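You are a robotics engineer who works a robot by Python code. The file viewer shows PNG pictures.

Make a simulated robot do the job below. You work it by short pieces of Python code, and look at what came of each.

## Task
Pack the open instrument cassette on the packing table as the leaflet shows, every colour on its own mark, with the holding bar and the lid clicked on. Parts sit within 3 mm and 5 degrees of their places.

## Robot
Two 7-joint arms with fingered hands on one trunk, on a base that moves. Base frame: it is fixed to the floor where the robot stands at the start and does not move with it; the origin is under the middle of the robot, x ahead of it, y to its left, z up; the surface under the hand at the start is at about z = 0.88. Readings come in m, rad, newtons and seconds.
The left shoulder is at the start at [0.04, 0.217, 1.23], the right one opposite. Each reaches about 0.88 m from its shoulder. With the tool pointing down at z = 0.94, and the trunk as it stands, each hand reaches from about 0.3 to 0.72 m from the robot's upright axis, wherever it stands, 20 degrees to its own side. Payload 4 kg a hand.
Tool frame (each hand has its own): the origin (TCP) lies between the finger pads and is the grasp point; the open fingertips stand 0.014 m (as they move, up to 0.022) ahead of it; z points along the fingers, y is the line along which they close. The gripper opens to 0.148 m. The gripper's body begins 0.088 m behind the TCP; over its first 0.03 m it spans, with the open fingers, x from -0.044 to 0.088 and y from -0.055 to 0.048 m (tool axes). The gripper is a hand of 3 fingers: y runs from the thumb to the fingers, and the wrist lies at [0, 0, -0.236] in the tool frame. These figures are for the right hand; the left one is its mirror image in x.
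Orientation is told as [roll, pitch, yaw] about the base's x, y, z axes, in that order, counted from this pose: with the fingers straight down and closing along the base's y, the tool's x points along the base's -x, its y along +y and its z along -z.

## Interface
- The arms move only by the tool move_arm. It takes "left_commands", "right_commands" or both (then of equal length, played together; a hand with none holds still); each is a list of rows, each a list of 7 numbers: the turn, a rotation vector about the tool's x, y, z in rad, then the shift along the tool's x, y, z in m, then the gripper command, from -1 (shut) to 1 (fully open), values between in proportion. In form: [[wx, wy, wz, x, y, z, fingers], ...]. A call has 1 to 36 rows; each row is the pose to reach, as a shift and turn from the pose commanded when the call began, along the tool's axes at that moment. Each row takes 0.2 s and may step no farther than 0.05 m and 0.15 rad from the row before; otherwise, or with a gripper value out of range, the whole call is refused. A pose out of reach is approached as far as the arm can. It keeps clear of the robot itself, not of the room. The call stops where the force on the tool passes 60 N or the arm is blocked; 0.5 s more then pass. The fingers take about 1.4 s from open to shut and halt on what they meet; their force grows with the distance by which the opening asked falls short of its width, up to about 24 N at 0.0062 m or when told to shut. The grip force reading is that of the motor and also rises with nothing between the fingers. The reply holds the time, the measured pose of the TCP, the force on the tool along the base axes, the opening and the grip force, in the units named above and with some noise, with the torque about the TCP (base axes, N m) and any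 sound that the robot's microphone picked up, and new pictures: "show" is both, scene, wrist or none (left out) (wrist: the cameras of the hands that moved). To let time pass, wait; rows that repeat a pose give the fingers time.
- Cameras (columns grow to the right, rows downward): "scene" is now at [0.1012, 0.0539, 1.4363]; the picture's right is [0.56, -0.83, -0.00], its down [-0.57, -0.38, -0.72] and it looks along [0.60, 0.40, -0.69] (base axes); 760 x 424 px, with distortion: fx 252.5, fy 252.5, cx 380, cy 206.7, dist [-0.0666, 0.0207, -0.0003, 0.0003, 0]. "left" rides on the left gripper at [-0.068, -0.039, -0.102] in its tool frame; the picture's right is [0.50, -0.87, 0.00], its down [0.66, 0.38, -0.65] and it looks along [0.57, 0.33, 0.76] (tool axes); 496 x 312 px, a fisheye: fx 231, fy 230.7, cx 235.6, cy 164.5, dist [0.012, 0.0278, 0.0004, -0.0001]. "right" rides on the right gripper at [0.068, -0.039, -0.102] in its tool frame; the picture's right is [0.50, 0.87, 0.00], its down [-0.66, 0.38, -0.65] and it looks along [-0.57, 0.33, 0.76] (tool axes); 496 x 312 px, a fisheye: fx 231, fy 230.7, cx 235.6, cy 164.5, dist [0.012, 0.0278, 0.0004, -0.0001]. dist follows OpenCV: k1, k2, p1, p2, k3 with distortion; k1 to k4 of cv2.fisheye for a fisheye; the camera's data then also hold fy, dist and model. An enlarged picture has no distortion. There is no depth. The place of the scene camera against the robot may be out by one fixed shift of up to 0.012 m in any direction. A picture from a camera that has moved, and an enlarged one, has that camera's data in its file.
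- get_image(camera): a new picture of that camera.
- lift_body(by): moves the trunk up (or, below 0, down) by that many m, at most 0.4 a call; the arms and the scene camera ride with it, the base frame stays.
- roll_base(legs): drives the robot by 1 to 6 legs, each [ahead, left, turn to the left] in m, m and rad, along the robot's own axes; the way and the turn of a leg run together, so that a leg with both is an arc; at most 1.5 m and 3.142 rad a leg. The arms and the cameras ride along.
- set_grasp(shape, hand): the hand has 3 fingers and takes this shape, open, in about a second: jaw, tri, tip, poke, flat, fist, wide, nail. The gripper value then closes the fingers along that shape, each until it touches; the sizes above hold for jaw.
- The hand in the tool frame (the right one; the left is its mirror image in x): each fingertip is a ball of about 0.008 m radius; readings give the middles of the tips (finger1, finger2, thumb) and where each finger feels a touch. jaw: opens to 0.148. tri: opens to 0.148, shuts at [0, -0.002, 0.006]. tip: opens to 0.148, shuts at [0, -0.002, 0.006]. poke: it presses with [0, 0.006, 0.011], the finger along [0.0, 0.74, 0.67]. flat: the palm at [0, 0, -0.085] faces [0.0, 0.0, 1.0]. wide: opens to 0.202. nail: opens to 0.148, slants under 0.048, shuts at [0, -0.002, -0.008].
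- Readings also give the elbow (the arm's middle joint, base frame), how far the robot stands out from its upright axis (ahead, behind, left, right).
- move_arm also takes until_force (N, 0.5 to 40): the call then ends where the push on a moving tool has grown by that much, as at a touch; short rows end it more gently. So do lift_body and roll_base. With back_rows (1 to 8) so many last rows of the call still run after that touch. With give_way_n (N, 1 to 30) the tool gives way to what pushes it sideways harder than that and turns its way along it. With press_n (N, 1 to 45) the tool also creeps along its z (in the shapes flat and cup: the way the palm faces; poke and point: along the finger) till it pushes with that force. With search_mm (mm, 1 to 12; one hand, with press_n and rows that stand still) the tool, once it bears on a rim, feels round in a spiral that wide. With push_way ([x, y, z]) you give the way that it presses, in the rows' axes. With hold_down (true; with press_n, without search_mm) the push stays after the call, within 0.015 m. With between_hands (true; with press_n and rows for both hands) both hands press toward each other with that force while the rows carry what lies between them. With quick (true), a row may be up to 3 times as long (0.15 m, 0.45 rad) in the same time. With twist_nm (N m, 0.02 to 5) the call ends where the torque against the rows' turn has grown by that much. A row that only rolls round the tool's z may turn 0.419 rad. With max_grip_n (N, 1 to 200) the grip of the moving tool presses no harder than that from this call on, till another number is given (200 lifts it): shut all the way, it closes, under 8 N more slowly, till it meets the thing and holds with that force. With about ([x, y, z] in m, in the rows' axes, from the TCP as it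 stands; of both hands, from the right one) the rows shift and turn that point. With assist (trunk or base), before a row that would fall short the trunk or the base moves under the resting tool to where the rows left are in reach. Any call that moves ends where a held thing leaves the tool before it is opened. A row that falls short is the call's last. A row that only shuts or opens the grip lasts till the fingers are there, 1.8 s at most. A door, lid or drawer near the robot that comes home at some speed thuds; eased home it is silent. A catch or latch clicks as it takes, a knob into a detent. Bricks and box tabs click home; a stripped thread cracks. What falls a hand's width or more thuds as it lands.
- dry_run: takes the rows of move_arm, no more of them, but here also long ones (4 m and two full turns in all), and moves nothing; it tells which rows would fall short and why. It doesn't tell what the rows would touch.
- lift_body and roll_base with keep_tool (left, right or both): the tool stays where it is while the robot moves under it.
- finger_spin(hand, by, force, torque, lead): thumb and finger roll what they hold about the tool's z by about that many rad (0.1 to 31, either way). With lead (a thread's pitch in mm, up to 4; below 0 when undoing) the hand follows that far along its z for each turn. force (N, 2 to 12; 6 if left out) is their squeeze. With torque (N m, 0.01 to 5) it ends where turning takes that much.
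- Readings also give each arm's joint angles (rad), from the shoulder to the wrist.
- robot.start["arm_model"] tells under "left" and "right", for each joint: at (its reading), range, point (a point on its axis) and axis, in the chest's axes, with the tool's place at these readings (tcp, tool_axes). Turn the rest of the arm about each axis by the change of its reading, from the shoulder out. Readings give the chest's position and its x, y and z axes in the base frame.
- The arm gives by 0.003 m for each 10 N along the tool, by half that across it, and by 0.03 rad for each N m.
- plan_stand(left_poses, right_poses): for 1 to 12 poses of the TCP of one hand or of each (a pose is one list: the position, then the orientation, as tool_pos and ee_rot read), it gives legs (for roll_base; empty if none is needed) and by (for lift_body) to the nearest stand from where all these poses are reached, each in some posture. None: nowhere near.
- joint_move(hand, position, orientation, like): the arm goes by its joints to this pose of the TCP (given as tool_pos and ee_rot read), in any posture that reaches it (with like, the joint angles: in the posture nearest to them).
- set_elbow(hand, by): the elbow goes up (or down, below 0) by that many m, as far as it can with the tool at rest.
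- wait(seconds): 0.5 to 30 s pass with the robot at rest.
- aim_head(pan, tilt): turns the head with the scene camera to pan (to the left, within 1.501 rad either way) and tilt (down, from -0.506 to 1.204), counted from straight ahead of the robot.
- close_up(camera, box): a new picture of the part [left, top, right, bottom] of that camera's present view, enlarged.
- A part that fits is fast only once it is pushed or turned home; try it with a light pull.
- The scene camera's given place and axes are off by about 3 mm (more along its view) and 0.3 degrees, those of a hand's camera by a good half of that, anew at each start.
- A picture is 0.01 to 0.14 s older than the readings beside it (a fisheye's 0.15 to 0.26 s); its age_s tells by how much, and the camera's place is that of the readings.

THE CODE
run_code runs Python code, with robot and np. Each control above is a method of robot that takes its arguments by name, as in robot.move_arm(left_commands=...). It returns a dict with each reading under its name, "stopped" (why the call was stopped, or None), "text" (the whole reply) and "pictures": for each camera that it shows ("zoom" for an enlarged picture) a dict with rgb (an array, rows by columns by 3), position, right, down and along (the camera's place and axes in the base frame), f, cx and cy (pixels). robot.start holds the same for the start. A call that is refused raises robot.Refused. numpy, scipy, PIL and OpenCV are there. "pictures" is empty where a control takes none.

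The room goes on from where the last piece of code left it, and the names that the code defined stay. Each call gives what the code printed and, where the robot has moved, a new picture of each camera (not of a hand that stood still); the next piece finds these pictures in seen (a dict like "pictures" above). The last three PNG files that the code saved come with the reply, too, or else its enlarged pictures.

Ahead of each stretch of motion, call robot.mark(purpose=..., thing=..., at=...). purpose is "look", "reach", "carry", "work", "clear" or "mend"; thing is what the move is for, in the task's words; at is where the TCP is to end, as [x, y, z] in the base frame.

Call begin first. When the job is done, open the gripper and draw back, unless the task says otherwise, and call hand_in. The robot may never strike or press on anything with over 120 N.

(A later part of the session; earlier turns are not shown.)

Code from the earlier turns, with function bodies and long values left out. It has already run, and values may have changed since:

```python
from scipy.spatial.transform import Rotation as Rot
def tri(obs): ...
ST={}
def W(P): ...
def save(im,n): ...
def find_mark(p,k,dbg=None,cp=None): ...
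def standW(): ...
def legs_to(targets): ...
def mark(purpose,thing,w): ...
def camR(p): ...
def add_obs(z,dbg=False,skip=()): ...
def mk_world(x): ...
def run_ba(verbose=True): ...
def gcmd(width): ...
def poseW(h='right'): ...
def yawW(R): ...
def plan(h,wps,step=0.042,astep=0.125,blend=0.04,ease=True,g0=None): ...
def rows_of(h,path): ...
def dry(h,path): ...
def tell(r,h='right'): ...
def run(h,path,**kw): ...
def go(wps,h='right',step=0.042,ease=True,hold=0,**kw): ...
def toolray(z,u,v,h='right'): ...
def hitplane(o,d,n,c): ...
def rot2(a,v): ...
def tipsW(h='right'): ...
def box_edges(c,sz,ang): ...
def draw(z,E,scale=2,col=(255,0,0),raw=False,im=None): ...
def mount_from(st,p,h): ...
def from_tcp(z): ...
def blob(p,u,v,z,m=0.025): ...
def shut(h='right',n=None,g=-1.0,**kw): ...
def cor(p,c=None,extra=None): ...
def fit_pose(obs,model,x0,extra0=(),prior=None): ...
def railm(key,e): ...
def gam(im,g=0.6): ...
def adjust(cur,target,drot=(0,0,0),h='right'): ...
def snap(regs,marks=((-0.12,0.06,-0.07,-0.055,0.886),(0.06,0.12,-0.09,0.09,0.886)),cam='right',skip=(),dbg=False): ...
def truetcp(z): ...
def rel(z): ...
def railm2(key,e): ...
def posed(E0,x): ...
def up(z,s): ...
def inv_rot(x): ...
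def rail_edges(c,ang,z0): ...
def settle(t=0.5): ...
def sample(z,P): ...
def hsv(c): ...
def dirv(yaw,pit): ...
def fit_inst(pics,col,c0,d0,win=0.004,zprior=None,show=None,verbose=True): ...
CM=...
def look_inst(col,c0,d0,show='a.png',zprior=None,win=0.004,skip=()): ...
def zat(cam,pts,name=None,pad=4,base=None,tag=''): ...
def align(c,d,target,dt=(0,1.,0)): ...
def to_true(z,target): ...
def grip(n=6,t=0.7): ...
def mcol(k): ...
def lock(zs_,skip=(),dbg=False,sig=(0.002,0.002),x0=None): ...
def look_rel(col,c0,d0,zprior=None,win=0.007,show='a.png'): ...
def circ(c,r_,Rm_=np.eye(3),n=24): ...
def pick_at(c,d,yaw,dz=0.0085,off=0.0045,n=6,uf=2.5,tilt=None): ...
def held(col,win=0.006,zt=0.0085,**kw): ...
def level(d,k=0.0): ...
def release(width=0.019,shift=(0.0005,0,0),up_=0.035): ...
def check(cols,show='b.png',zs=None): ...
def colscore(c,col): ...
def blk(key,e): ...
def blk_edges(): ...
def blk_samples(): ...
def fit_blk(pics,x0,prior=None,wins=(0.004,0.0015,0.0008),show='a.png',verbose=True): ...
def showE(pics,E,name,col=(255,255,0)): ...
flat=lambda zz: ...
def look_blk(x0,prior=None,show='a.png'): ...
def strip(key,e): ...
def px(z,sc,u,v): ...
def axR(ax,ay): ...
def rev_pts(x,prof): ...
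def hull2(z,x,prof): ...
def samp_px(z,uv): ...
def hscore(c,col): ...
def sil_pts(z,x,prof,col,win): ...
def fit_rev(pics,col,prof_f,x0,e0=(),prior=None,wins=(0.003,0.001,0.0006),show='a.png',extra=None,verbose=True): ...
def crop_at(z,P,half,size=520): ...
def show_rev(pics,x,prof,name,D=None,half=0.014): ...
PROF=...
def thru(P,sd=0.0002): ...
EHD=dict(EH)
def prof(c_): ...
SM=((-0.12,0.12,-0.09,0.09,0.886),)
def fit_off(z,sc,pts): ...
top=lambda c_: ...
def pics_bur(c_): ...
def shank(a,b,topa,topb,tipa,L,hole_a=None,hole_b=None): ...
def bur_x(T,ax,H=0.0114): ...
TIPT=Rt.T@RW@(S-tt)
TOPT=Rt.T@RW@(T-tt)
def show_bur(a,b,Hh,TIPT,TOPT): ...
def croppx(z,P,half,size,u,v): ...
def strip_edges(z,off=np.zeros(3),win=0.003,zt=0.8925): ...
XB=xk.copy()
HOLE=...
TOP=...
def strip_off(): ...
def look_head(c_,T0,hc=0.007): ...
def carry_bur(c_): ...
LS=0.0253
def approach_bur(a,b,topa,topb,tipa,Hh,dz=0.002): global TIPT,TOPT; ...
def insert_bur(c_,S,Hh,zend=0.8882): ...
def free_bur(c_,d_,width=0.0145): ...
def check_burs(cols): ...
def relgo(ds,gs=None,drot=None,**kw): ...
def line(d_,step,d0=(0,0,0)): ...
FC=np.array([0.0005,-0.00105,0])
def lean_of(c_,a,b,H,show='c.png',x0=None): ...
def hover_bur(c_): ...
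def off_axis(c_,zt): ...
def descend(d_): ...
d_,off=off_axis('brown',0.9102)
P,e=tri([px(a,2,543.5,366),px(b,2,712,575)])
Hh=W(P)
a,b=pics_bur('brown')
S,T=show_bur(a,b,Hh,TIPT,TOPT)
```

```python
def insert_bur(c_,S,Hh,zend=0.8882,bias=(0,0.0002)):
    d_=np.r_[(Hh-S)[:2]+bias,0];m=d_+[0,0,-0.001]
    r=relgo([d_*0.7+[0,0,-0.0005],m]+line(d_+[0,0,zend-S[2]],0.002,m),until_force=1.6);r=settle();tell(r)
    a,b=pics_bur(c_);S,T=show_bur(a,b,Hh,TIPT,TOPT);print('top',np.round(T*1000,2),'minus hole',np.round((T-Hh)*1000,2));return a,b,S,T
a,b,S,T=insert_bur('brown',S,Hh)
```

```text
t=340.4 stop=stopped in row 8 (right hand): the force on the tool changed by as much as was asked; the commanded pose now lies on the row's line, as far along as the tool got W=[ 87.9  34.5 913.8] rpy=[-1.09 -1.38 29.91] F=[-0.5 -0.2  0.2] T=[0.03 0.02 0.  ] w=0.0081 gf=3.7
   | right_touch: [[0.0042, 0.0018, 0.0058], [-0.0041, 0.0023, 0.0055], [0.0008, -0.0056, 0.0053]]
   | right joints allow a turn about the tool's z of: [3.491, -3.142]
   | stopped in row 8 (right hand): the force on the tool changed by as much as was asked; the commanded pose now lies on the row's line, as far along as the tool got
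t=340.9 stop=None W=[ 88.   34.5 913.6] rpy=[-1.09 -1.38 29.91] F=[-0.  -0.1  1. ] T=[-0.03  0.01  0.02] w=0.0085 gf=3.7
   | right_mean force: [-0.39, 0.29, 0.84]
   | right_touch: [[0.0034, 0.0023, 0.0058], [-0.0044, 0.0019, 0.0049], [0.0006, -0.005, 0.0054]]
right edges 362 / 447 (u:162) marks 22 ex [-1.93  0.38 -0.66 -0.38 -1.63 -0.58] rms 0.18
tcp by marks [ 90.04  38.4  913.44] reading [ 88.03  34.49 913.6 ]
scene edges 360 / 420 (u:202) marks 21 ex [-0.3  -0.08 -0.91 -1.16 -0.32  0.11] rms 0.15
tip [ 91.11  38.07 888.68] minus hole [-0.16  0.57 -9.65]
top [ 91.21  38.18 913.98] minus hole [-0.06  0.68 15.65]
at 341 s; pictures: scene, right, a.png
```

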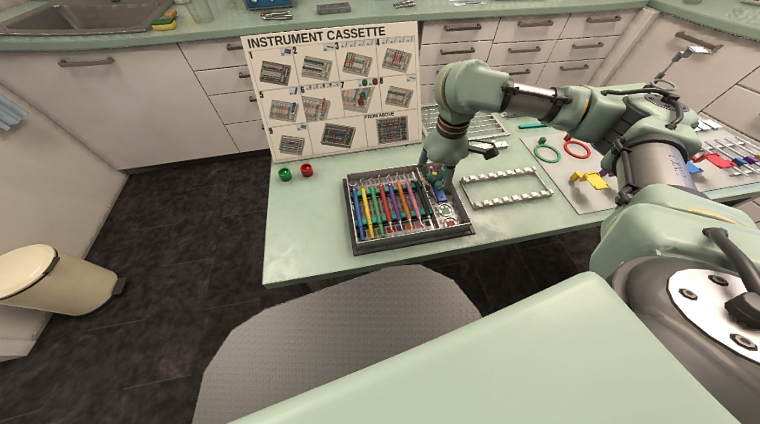

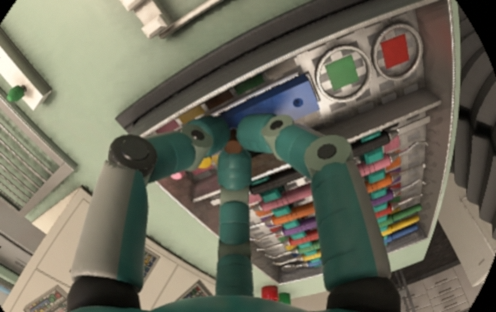

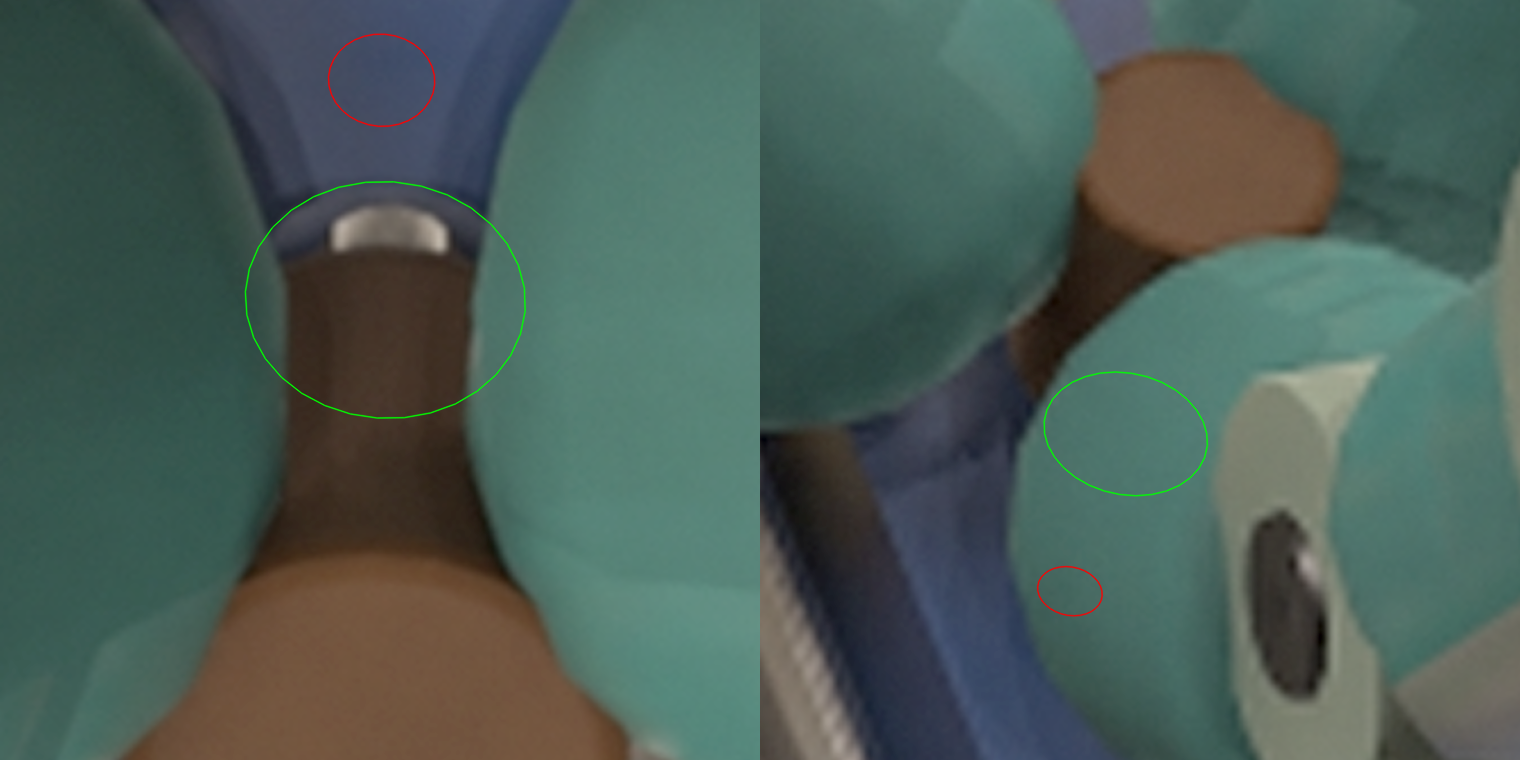

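```python
def open_bur(c_,Hh):
    mark('clear',c_+' bur',poseW()[0]+[0,0,0.035])
    r=relgo([[0,0,0]],[gcmd(0.018)]);settle()
    a,b=pics_bur(c_);x=lean_of(c_,a,b,Hh);return x,a,b
def rise(): 
    r=relgo([[0,0,0.002],[0,0,0.007],[0,0,0.014],[0.001,0.001,0.024],[0.006,0.004,0.035]])
x,a,b=open_bur('brown',Hh)
```

```text
t=342.1 stop=None W=[ 88.   34.5 913.5] rpy=[-1.09 -1.38 29.91] F=[-0.8 -0.3 -0.1] T=[ 0.   -0.02 -0.01] w=0.0178 gf=0.0
   | right_mean force: [0.07, 0.04, 0.5]
   | right joints allow a turn about the tool's z of: [3.491, -3.142]
right edges 336 / 422 (u:149) marks 23 ex [-1.69  0.05 -0.64 -1.62 -1.94 -0.07] rms 0.19
tcp by marks [ 90.05  38.27 913.19] reading [ 88.06  34.59 913.5 ]
scene edges 362 / 416 (u:202) marks 21 ex [-0.33 -0.16 -0.86 -1.27 -0.26  0.17] rms 0.16
brown base [ 91.32  36.35 902.96] lean(u,v) [ 0.7 -6. ] e [] sd [0.07 0.06 0.09] [0.4 0.5] n [68, 47] med 0.14
   top minus hole [ 0.19 -2.33 15.97]
at 343 s; pictures: scene, right, c.png
```

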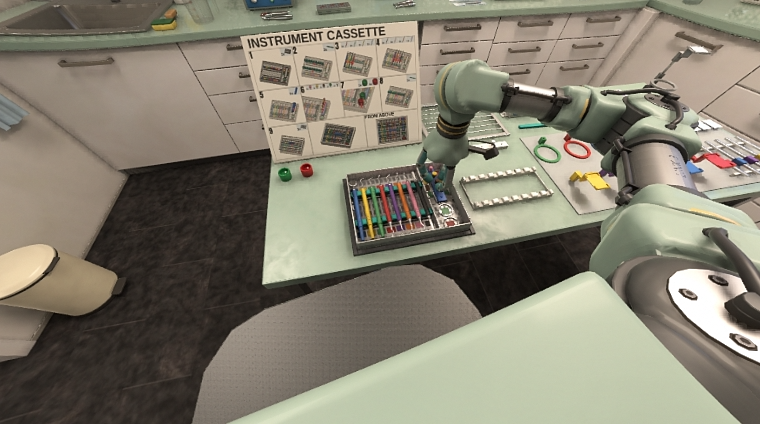

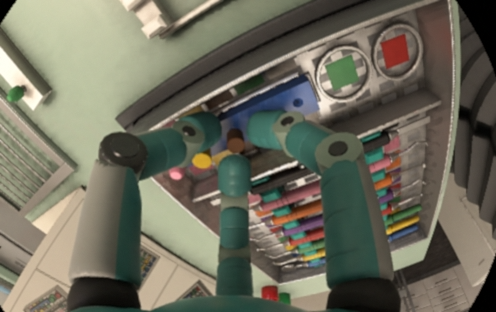

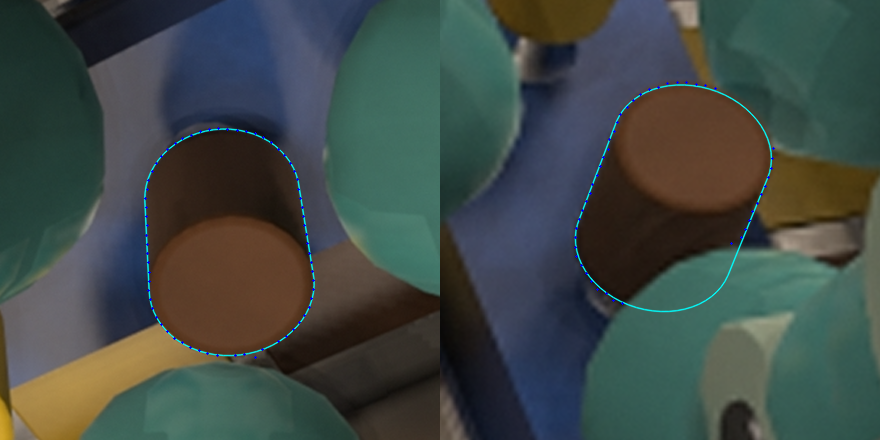

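```python
mark('mend','brown bur',poseW()[0]+[0.0009,0.0006,0])
r=relgo([[0.0009,0.0006,0.0002]])
r=grip(3)
a,b=pics_bur('brown');print('finger centre minus hole',np.round((truetcp(a)[0]+FC-Hh)*1000,2))
S,T=show_bur(a,b,Hh,TIPT,TOPT)
save(gam(up(a,2),0.8),'a.png');save(gam(up(b,2),0.8),'b.png')
```

```text
t=343.2 stop=None W=[ 88.7  35.9 913.1] rpy=[-1.09 -1.38 29.91] F=[0.  0.5 0.2] T=[ 0.02 -0.03 -0.01] w=0.0177 gf=0.1
   | right joints allow a turn about the tool's z of: [3.491, -3.142]
t=345.0 stop=None W=[ 88.8  35.8 913.1] rpy=[-1.09 -1.38 29.91] F=[0.4 0.4 0. ] T=[-0.02 -0.   -0.02] w=0.0071 gf=2.9
   | right_mean force: [0.07, 0.34, -0.22]
   | right_touch: [[0.0042, 0.0029, 0.0062], [-0.0048, 0.0027, 0.0062], [0.0003, -0.0046, 0.0049]]
   tips [[0.0102, 0.0054, 0.0062], [-0.0101, 0.0065, 0.0062], [0.0006, -0.0108, 0.0061]]
right edges 351 / 437 (u:157) marks 22 ex [-1.5  -0.53  0.16  0.21 -2.97 -0.18] rms 0.17
tcp by marks [ 91.53  38.95 913.13] reading [ 88.81  35.84 913.1 ]
scene edges 372 / 432 (u:206) marks 21 ex [-0.31 -0.17 -0.95 -1.34 -0.31  0.14] rms 0.16
finger centre minus hole [ 0.76  0.4  14.8 ]
tip [ 92.59  38.63 888.38] minus hole [ 1.32  1.13 -9.96]
at 345 s; pictures: scene, right, a.png, b.png
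```

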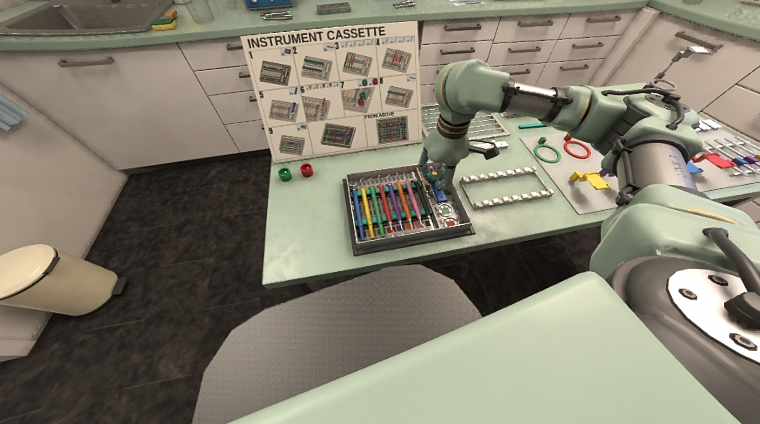

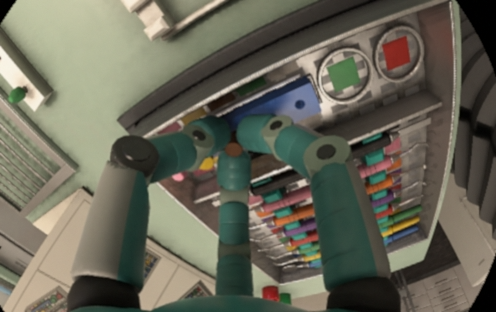

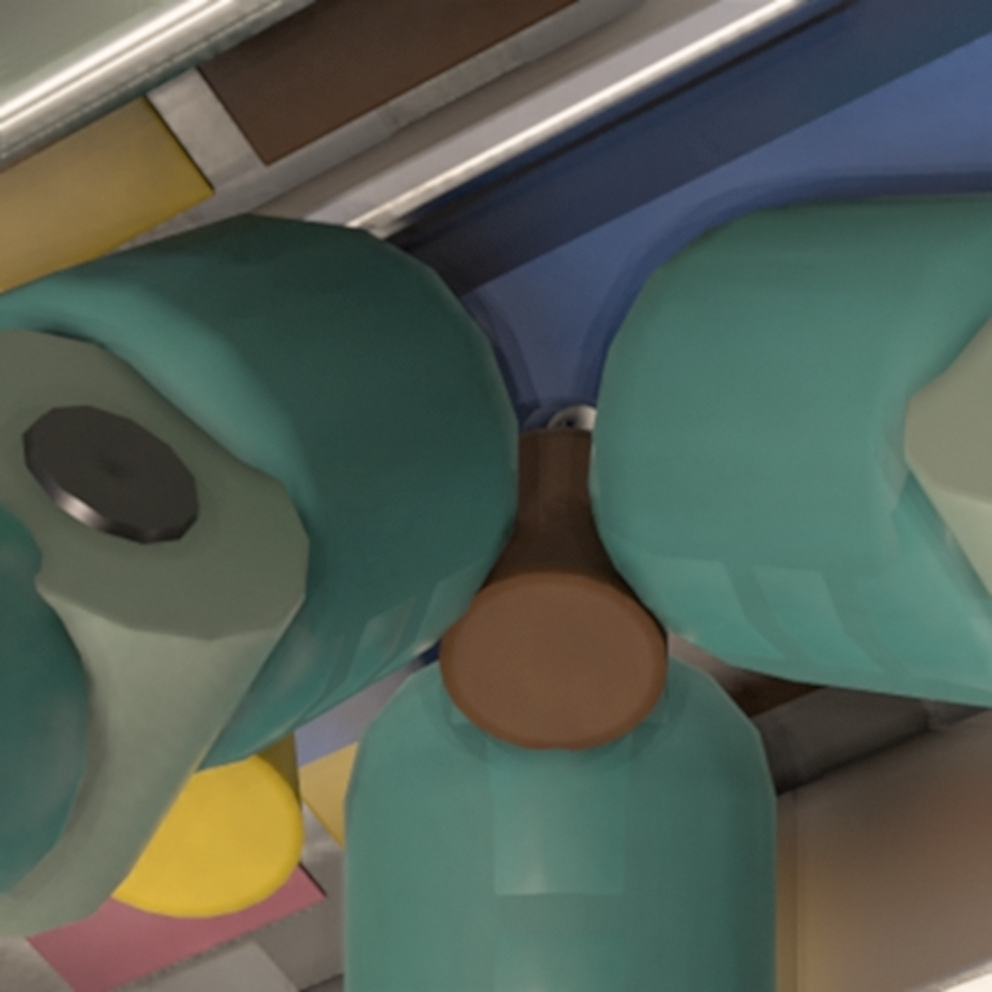

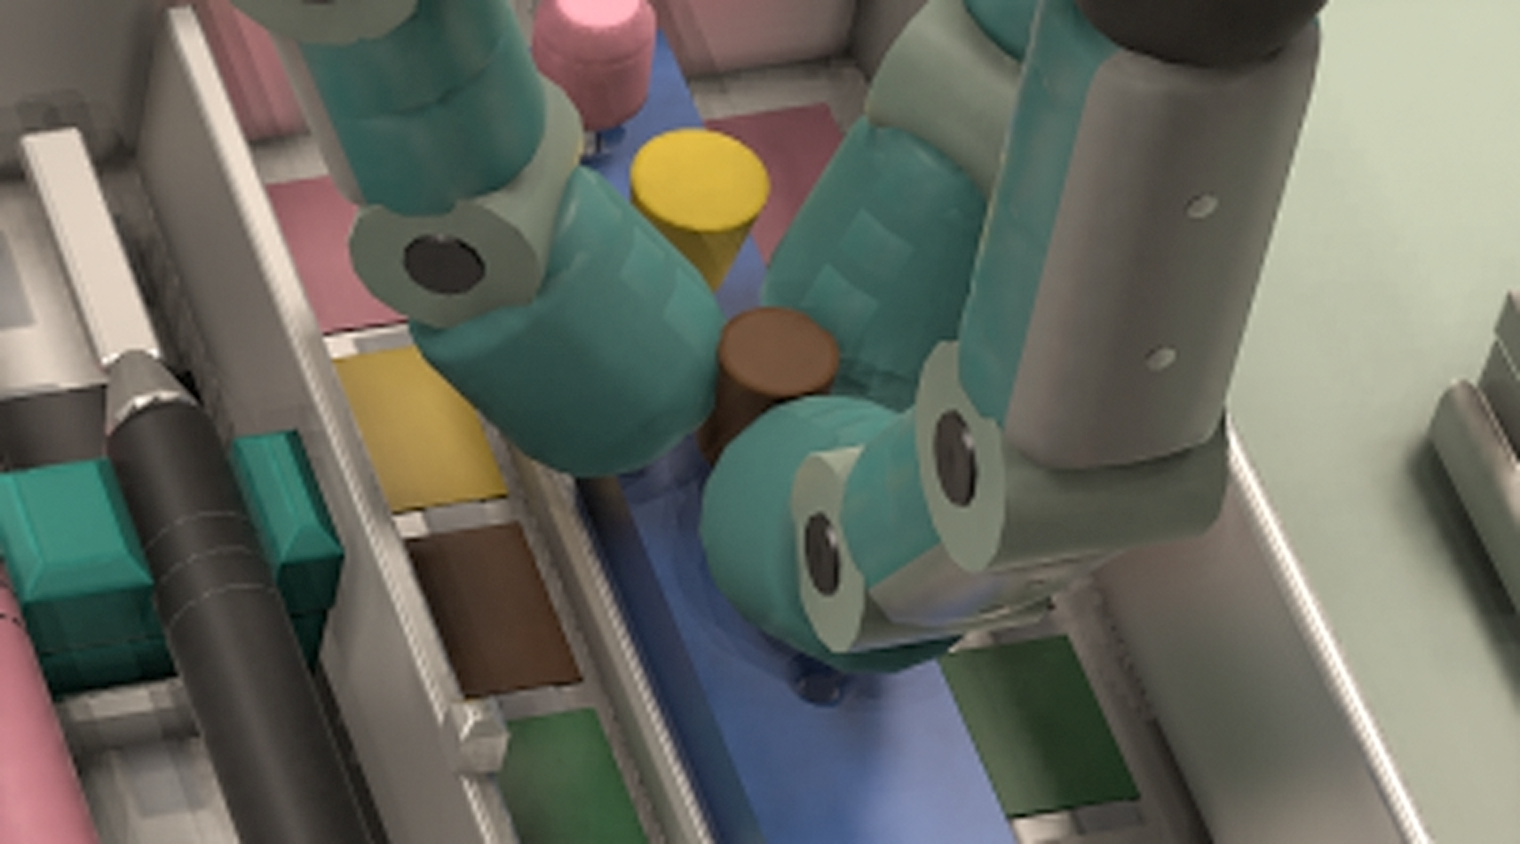

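```python
P1,e=tri([px(a,2,553.5,661),px(b,2,778.5,351.5)]);print(np.round(W(P1)*1000,2),e,np.round((W(P1)-Hh)*1000,2))
P1,e=tri([px(a,2,196,833),px(b,2,699.5,180)]);print('yellow top',np.round(W(P1)*1000,2),e)
```

```text
[ 91.57  38.05 914.73] [0.0, 0.0] [ 0.3   0.55 16.4 ]
yellow top [ 91.07  57.36 915.04] [0.0, 0.0]
at 345 s; pictures: none, as the robot has not moved
```

```python
r=relgo([[0.0006,0.0006,0],[0.0006,0.0006,0]]);settle()
a,b=pics_bur('brown');print('finger centre minus hole',np.round((truetcp(a)[0]+FC-Hh)*1000,2))
x,a,b=open_bur('brown',Hh)
```

```text
t=345.6 stop=None W=[ 89.2  36.2 914.2] rpy=[-1.09 -1.38 29.91] F=[0.5 0.5 0.5] T=[-0.03 -0.01 -0.01] w=0.0071 gf=3.2
   | right_touch: [[0.0039, 0.0031, 0.006], [-0.0052, 0.0029, 0.0059], [-0.0002, -0.0051, 0.0051]]
   | right joints allow a turn about the tool's z of: [3.491, -3.142]
right edges 355 / 449 (u:157) marks 21 ex [-1.72 -1.12  0.08 -0.09 -0.96  1.04] rms 0.17
tcp by marks [ 91.93  39.79 914.07] reading [ 89.38  36.41 914.4 ]
scene edges 367 / 432 (u:203) marks 21 ex [-0.4  -0.08 -0.93 -1.14 -0.17  0.14] rms 0.16
finger centre minus hole [ 1.16  1.24 15.74]
t=347.2 stop=None W=[ 89.4  36.4 914.3] rpy=[-1.09 -1.38 29.91] F=[-0.3 -0.5  0.2] T=[-0.01  0.01 -0.01] w=0.0168 gf=0.0
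   | right_mean force: [0.12, 0.06, -0.27]
   | right joints allow a turn about the tool's z of: [3.491, -3.142]
right edges 323 / 424 (u:140) marks 21 ex [-1.61 -1.58  0.21 -1.77 -0.96  2.16] rms 0.17
tcp by marks [ 91.96  39.65 913.79] reading [ 89.38  36.41 914.3 ]
scene edges 359 / 424 (u:199) marks 22 ex [-0.28 -0.12 -0.86 -1.16 -0.36  0.09] rms 0.16
brown base [ 92.38  38.38 902.99] lean(u,v) [3.  2.2] e [] sd [0.08 0.08 0.09] [0.7 0.7] n [63, 52] med 0.14
   top minus hole [ 1.71  1.32 16.03]
at 348 s; pictures: scene, right, c.png
```

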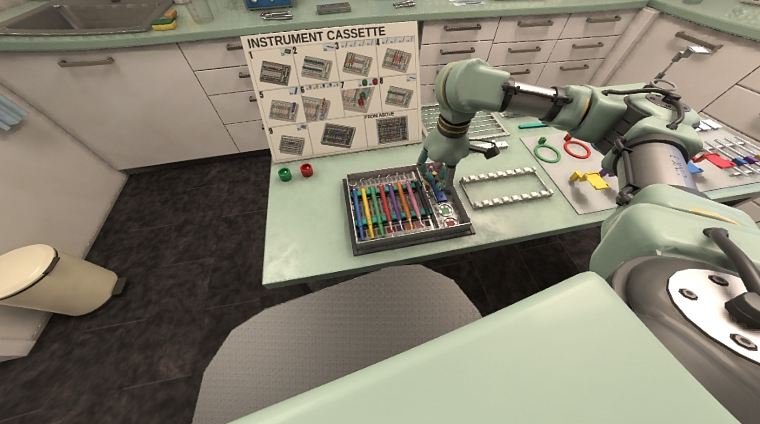

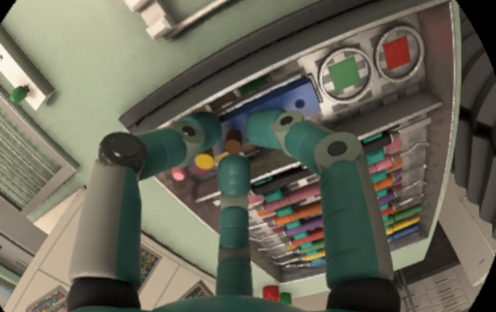

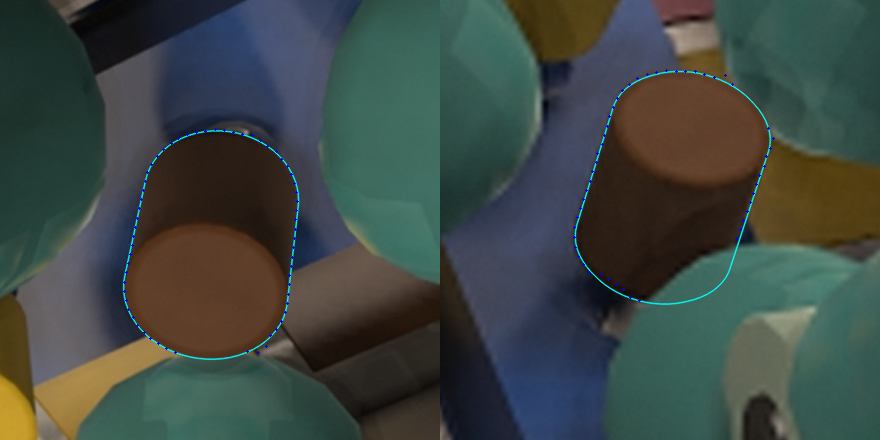

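```python
def blk_now():
    global XB,HOLE
    a,=snap([(0.075,0.108,-0.02,0.06,0.898)],marks=CM);b,=snap([(0.06,0.12,-0.02,0.095,0.898)],marks=SM,cam='scene')
    XB=fit_blk([a,b],XB,prior=flat(0.8861),show=None,wins=(0.0015,0.0008))
    HOLE={c_:XB[:3]+Rot.from_euler('z',XB[5]).as_matrix()@np.array([0,(2-k)*0.021,0.012]) for k,c_ in enumerate(['pink','yellow','brown','green','white'])}
    return a,b
blk_now();print(HOLE['brown'])
x=fit_rev([a,b],'brown',lambda e:prof('brown'),x,(),show=None);print('top minus hole',np.round((x[:3]+axR(x[3],x[4])[:,2]*0.0114-HOLE['brown'])*1000,2))
x=fit_rev([a,b],'brown',PROF['brown'][0],x,EHD['brown'],show=None)
```

```text
right edges 320 / 423 (u:138) marks 21 ex [-1.64 -1.53  0.2  -1.56 -0.89  2.07] rms 0.17
tcp by marks [ 91.96  39.67 913.82] reading [ 89.38  36.41 914.3 ]
scene edges 362 / 425 (u:201) marks 22 ex [-0.3  -0.05 -0.83 -1.04 -0.32  0.03] rms 0.17
block [ 91.53  38.34 886.1 ] [-0.   -0.   -0.11] sd [0.06 0.1  0.07] [0.03 0.03 0.12] n [51, 100] med 0.13
[0.0915 0.0383 0.8981]
brown base [ 92.43  38.4  902.99] lean(u,v) [2.6 2. ] e [] sd [0.09 0.08 0.1 ] [0.7 0.7] n [63, 52] med 0.14
top minus hole [ 1.42  0.47 16.27]
brown base [ 92.4   38.42 902.88] lean(u,v) [2.8 1.8] e [ 4.97 11.81] sd [0.11 0.09 0.15] [0.8 0.9] n [63, 52] med 0.13
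at 348 s; pictures: 1161_zoom.png, 1163_zoom.png, 1164_zoom.png
```

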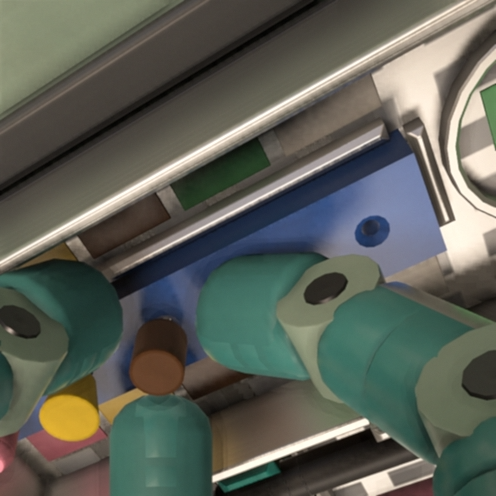

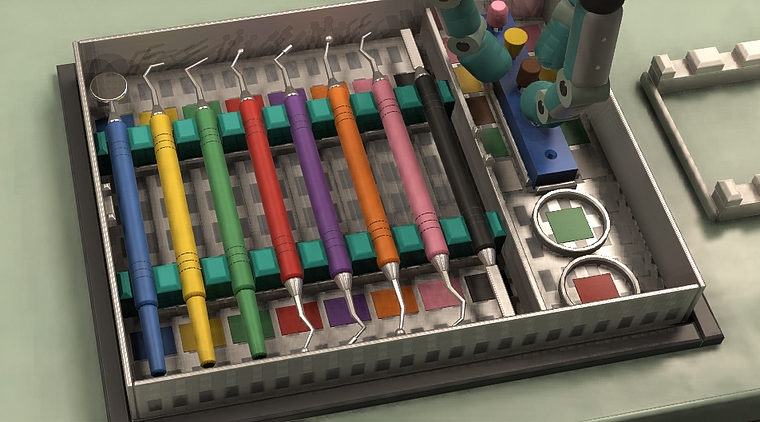

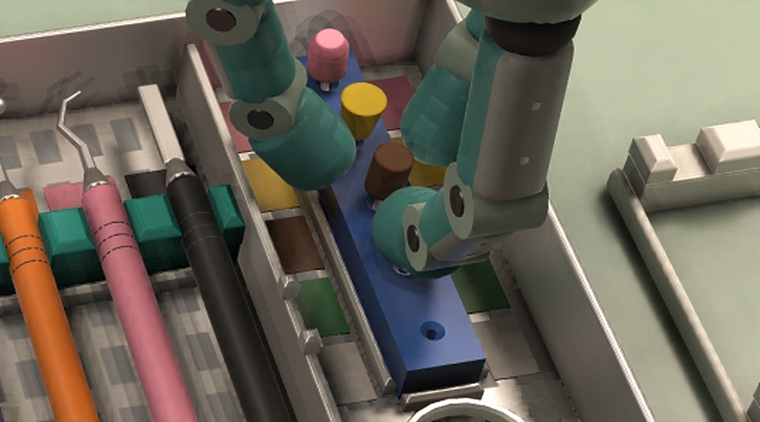

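```python
rise();settle()
def leans(cols,show='b.png'):
    _,b=blk_now();a,=snap([(0.078,0.105,min(HOLE[c_][1] for c_ in cols)-0.012,max(HOLE[c_][1] for c_ in cols)+0.012,0.898,0.915)],marks=CM)
    b2,=snap([(0.075,0.108,min(HOLE[c_][1] for c_ in cols)-0.012,max(HOLE[c_][1] for c_ in cols)+0.012,0.898,0.915)],marks=SM,cam='scene')
    for c_ in cols:
        if c_!='white': lean_of(c_,a,b2,HOLE[c_],show=None)
    save(gam(up(a,2),0.8),'a.png');save(gam(up(b2,2),0.8),show);return a,b2
a,b=leans(['pink','yellow','brown'])
```

```text
t=349.2 stop=None W=[ 95.9  39.9 949.6] rpy=[-1.09 -1.49 29.91] F=[-0.6  0.3  0.2] T=[ 0.01  0.02 -0.02] w=0.0174 gf=0.1
   | right joints allow a turn about the tool's z of: [3.491, -3.142]
right edges 441 / 525 (u:198) marks 20 ex [-1.25 -0.62  0.91  0.15  1.1   0.52] rms 0.18
tcp by marks [ 98.55  43.74 948.24] reading [ 95.85  40.04 949.5 ]
scene edges 448 / 517 (u:247) marks 23 ex [-0.28  0.08 -0.78 -0.95 -0.32 -0.17] rms 0.17
block [ 91.55  38.42 886.01] [-0.   -0.   -0.06] sd [0.04 0.05 0.07] [0.03 0.03 0.08] n [99, 177] med 0.11
right edges 446 / 527 (u:200) marks 20 ex [-1.22 -0.63  0.89  0.1   0.97  0.52] rms 0.18
tcp by marks [ 98.55  43.72 948.24] reading [ 95.85  40.04 949.5 ]
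scene edges 442 / 512 (u:243) marks 23 ex [-0.25  0.17 -0.76 -0.81 -0.38 -0.21] rms 0.17
pink base [ 90.81  80.69 902.9 ] lean(u,v) [-4.2  1.4] e [] sd [0.16 0.23 0.29] [1.5 1.1] n [0, 21] med 0.34
   top minus hole [-1.62  0.56 16.25]
yellow base [ 91.78  59.13 903.04] lean(u,v) [ 0.3 -0.6] e [] sd [0.08 0.08 0.09] [0.7 0.7] n [29, 70] med 0.09
   top minus hole [ 0.28 -0.4  16.43]
brown base [ 92.33  38.76 902.94] lean(u,v) [3.9 1.2] e [] sd [0.06 0.07 0.09] [0.5 0.5] n [49, 70] med 0.14
   top minus hole [ 1.55  0.57 16.31]
at 350 s; pictures: scene, right, a.png, b.png
```

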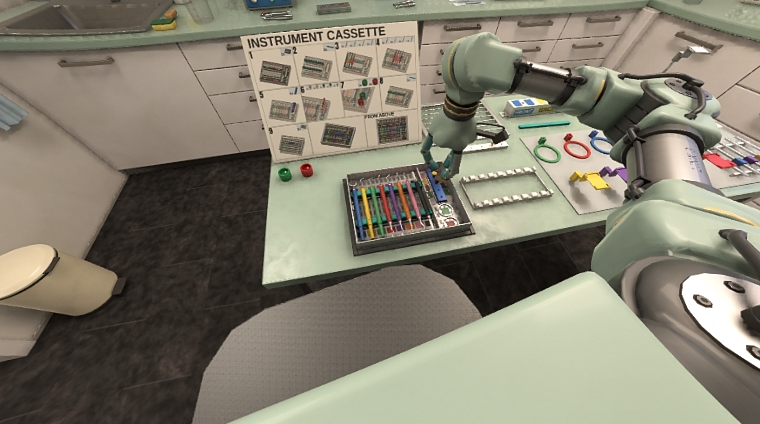

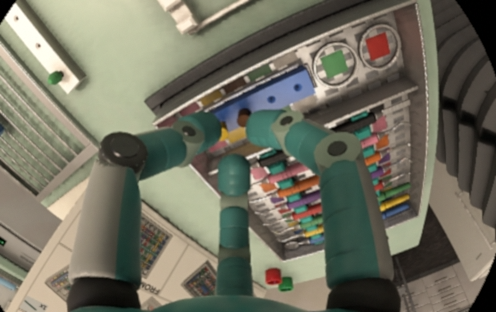

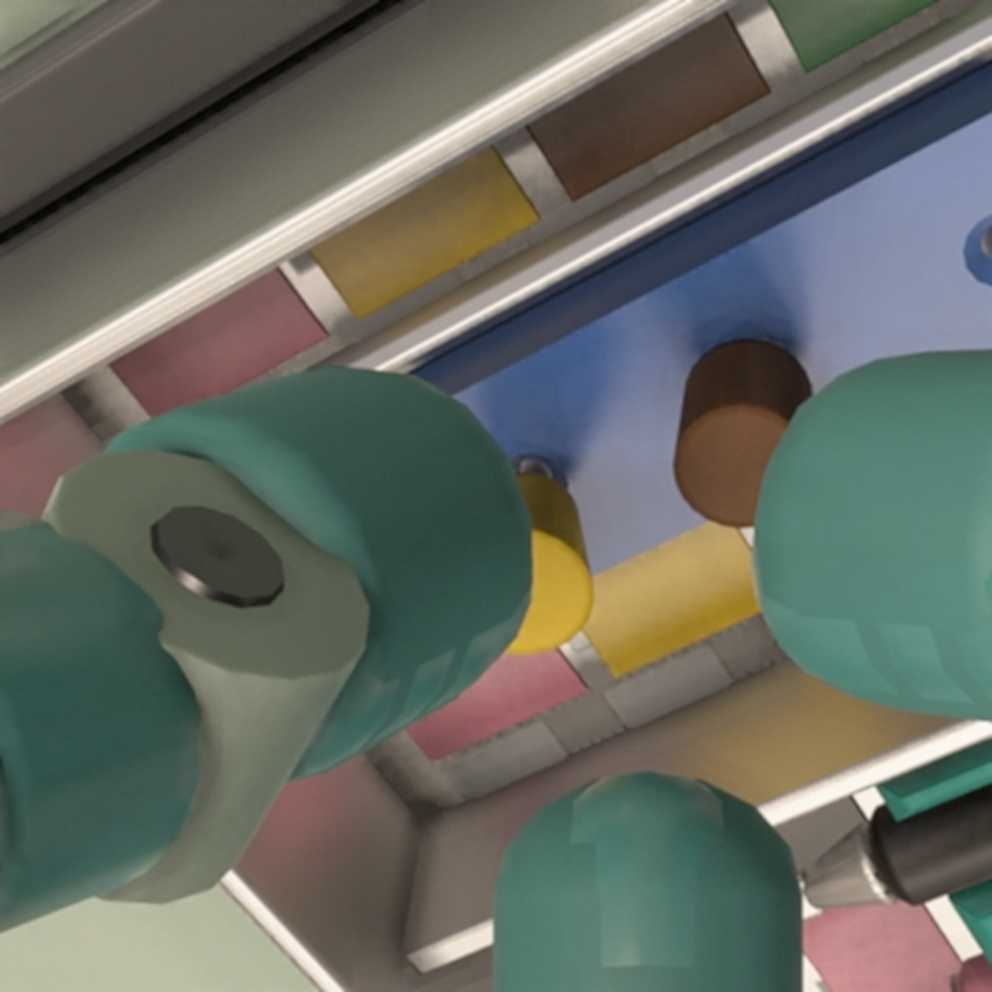

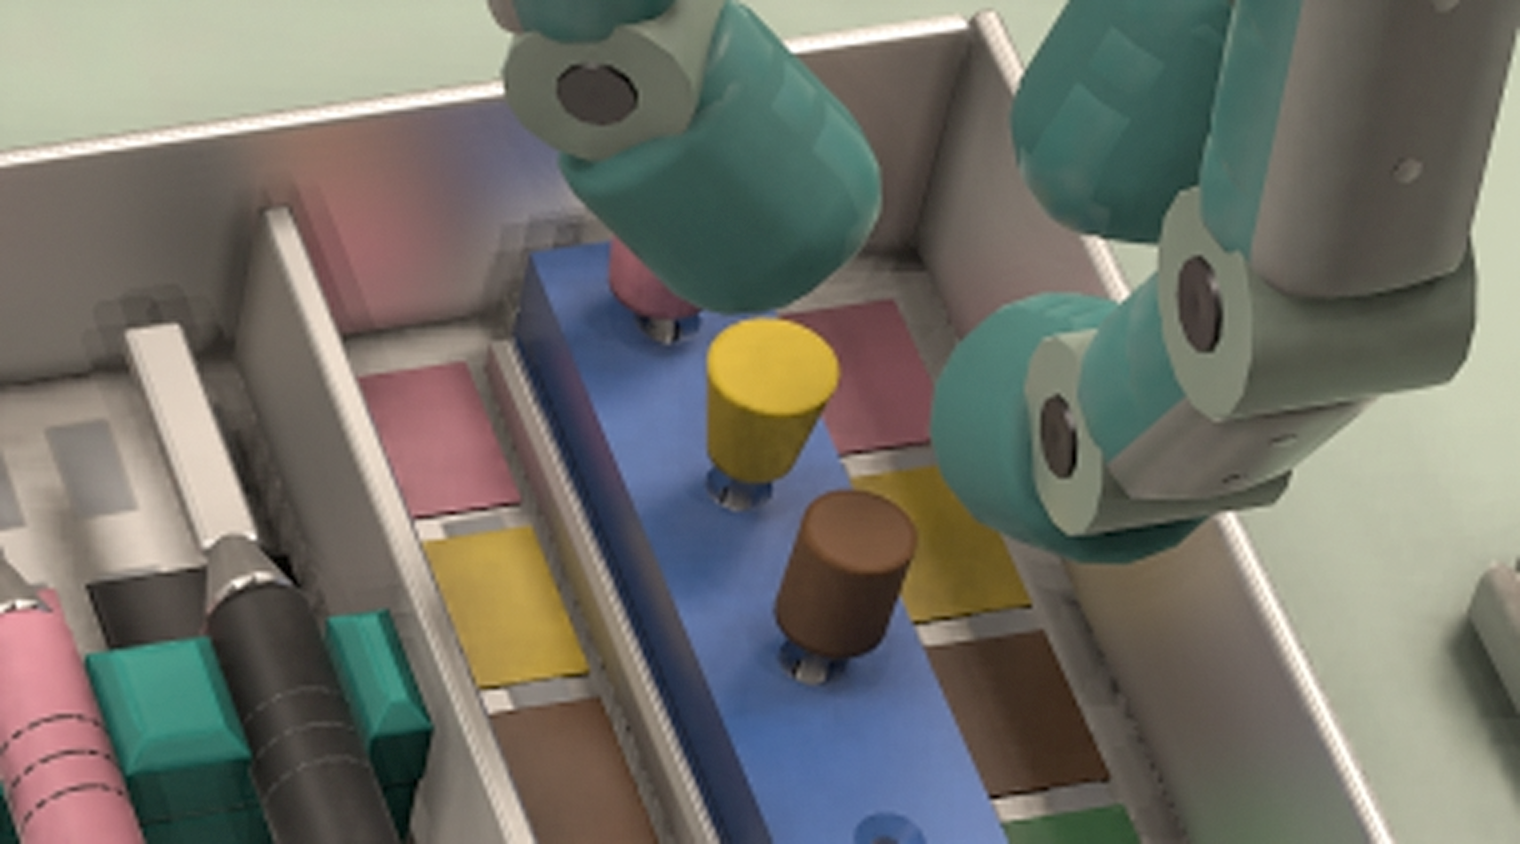

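```python
hover_bur('green')
d_,off=off_axis('green',0.9077)
C,a=look_head('green',TOP['green']-off,hc=0.0046)
```

```text
t=351.5 stop=None W=[197.1 145.3 932.2] rpy=[-0.52  0.23 30.02] F=[ 0.7 -0.3 -0.3] T=[-0.   -0.04  0.01] w=0.0191 gf=0.0
   | right joints allow a turn about the tool's z of: [4.014, -2.618]
true-reading [ 3.76  5.05 -0.76] n ends 14 0 n 95 med 0.14
to go [  2.28   1.81 -23.64]
true-reading [ 3.73  5.06 -0.79] n ends 14 0 n 89 med 0.17
green base [199.69 145.82 897.9 ] lean(u,v) [-0.5 -0. ] e [] sd [0.11 0.08 0.1 ] [1.2 1.6] n [70] med 0.11
grip point [199.65 145.82 902.5 ] true [203.39 150.88 901.71] tcp [196.86 145.19 932.1 ]
at 352 s; pictures: scene, right, a.png
```

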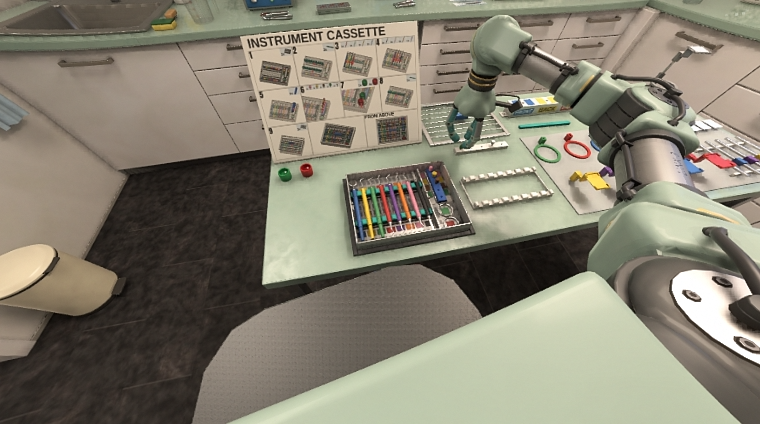

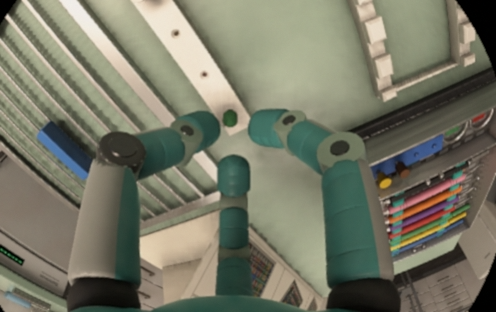

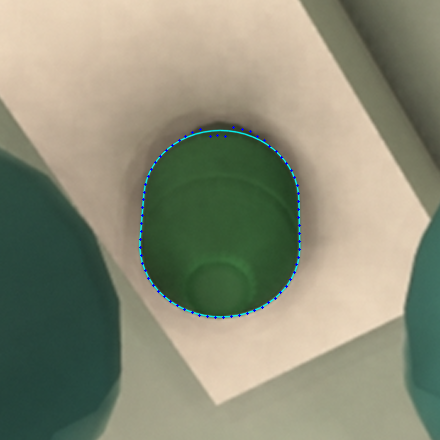

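```python
descend(d_+[0,-0.0002,0.0003])
d_,off=off_axis('green',0.9077)
C,a=look_head('green',TOP['green']-off,hc=0.0046)
```

```text
t=353.9 stop=None W=[199.7 147.  908.8] rpy=[-0.52  0.23 30.02] F=[-0.7  0.1 -0.2] T=[-0.05 -0.03  0.01] w=0.0191 gf=0.1
   | right joints allow a turn about the tool's z of: [4.014, -2.443]
true-reading [ 3.77  5.03 -1.2 ] n ends 9 0 n 78 med 0.15
to go [-0.7   0.05 -0.2 ]
true-reading [ 3.75  5.04 -1.23] n ends 9 0 n 69 med 0.16
green base [199.74 145.82 898.34] lean(u,v) [-1.7  0.6] e [] sd [0.11 0.08 0.1 ] [0.8 0.9] n [70] med 0.12
grip point [199.61 145.87 902.94] true [203.36 150.91 901.71] tcp [199.83 146.97 909.1 ]
at 354 s; pictures: scene, right, a.png
```

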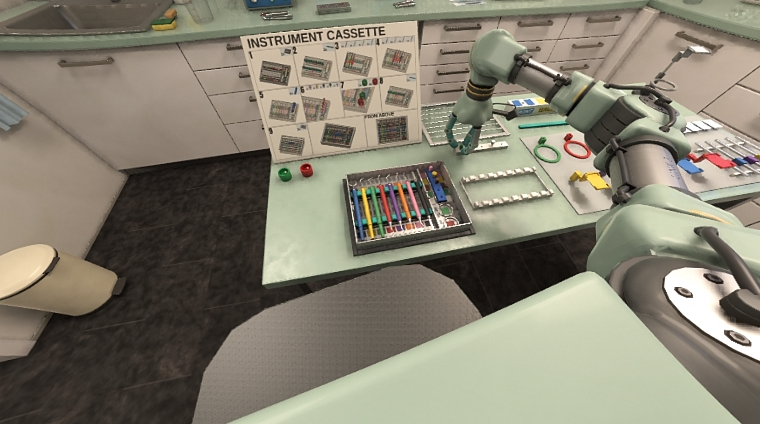

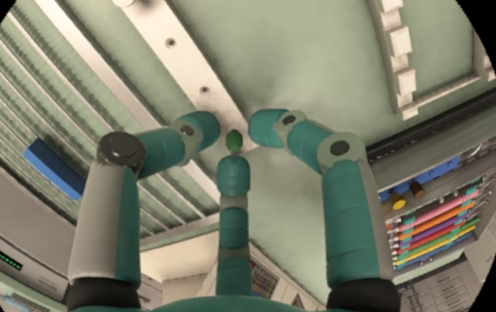

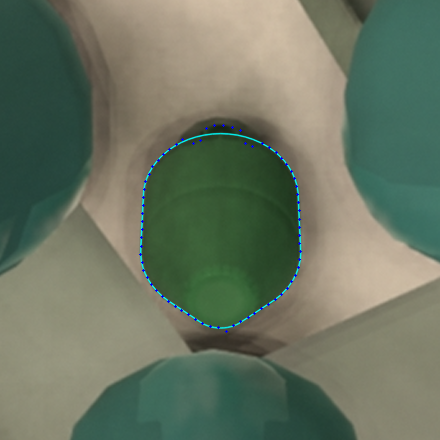

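```python
r=relgo([[-0.0005,0,-0.0006]])
r=grip(3.5)
if ST['right_width']>0.004 and ST['right_finger_force']>2: a,b=carry_bur('green')
```

```text
t=354.9 stop=None W=[199.6 147.1 909. ] rpy=[-0.52  0.11 30.02] F=[-1.4  0.3  0.1] T=[ 0.    0.   -0.04] w=0.0191 gf=0.0
   | right joints allow a turn about the tool's z of: [4.014, -2.443]
t=356.7 stop=None W=[199.4 146.6 909.1] rpy=[-0.52  0.23 30.02] F=[-0.1  0.2  0.1] T=[-0.01 -0.03 -0.03] w=0.0076 gf=3.1
   | right_mean force: [0.03, -0.11, -0.02]
   | right_touch: [[0.0039, 0.0018, 0.0065], [-0.0041, 0.0029, 0.0064], [-0.0001, -0.0045, 0.006]]
   tips [[0.0099, 0.0047, 0.0057], [-0.0089, 0.0064, 0.0058], [-0.0004, -0.0109, 0.0051]]
t=359.9 stop=None W=[ 89.7  14.4 932.7] rpy=[ 0.23 -0.17 30.02] F=[ 0.7 -0.1 -0.6] T=[ 0.01 -0.01 -0.01] w=0.0077 gf=3.6
   | right_touch: [[0.0038, 0.0016, 0.0064], [-0.0038, 0.0025, 0.0063], [0.0001, -0.0051, 0.006]]
   | right joints allow a turn about the tool's z of: [3.491, -3.316]
right edges 280 / 328 (u:125) marks 18 ex [-1.46  0.1   1.15 -1.13 -0.96 -0.03] rms 0.15
tcp by marks [ 91.6   17.61 932.85] reading [ 89.68  14.57 932.6 ]
scene edges 371 / 439 (u:215) marks 22 ex [-0.08 -0.15 -0.89 -1.29 -0.69  0.4 ] rms 0.16
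at 360 s; pictures: scene, right, a.png, b.png
```

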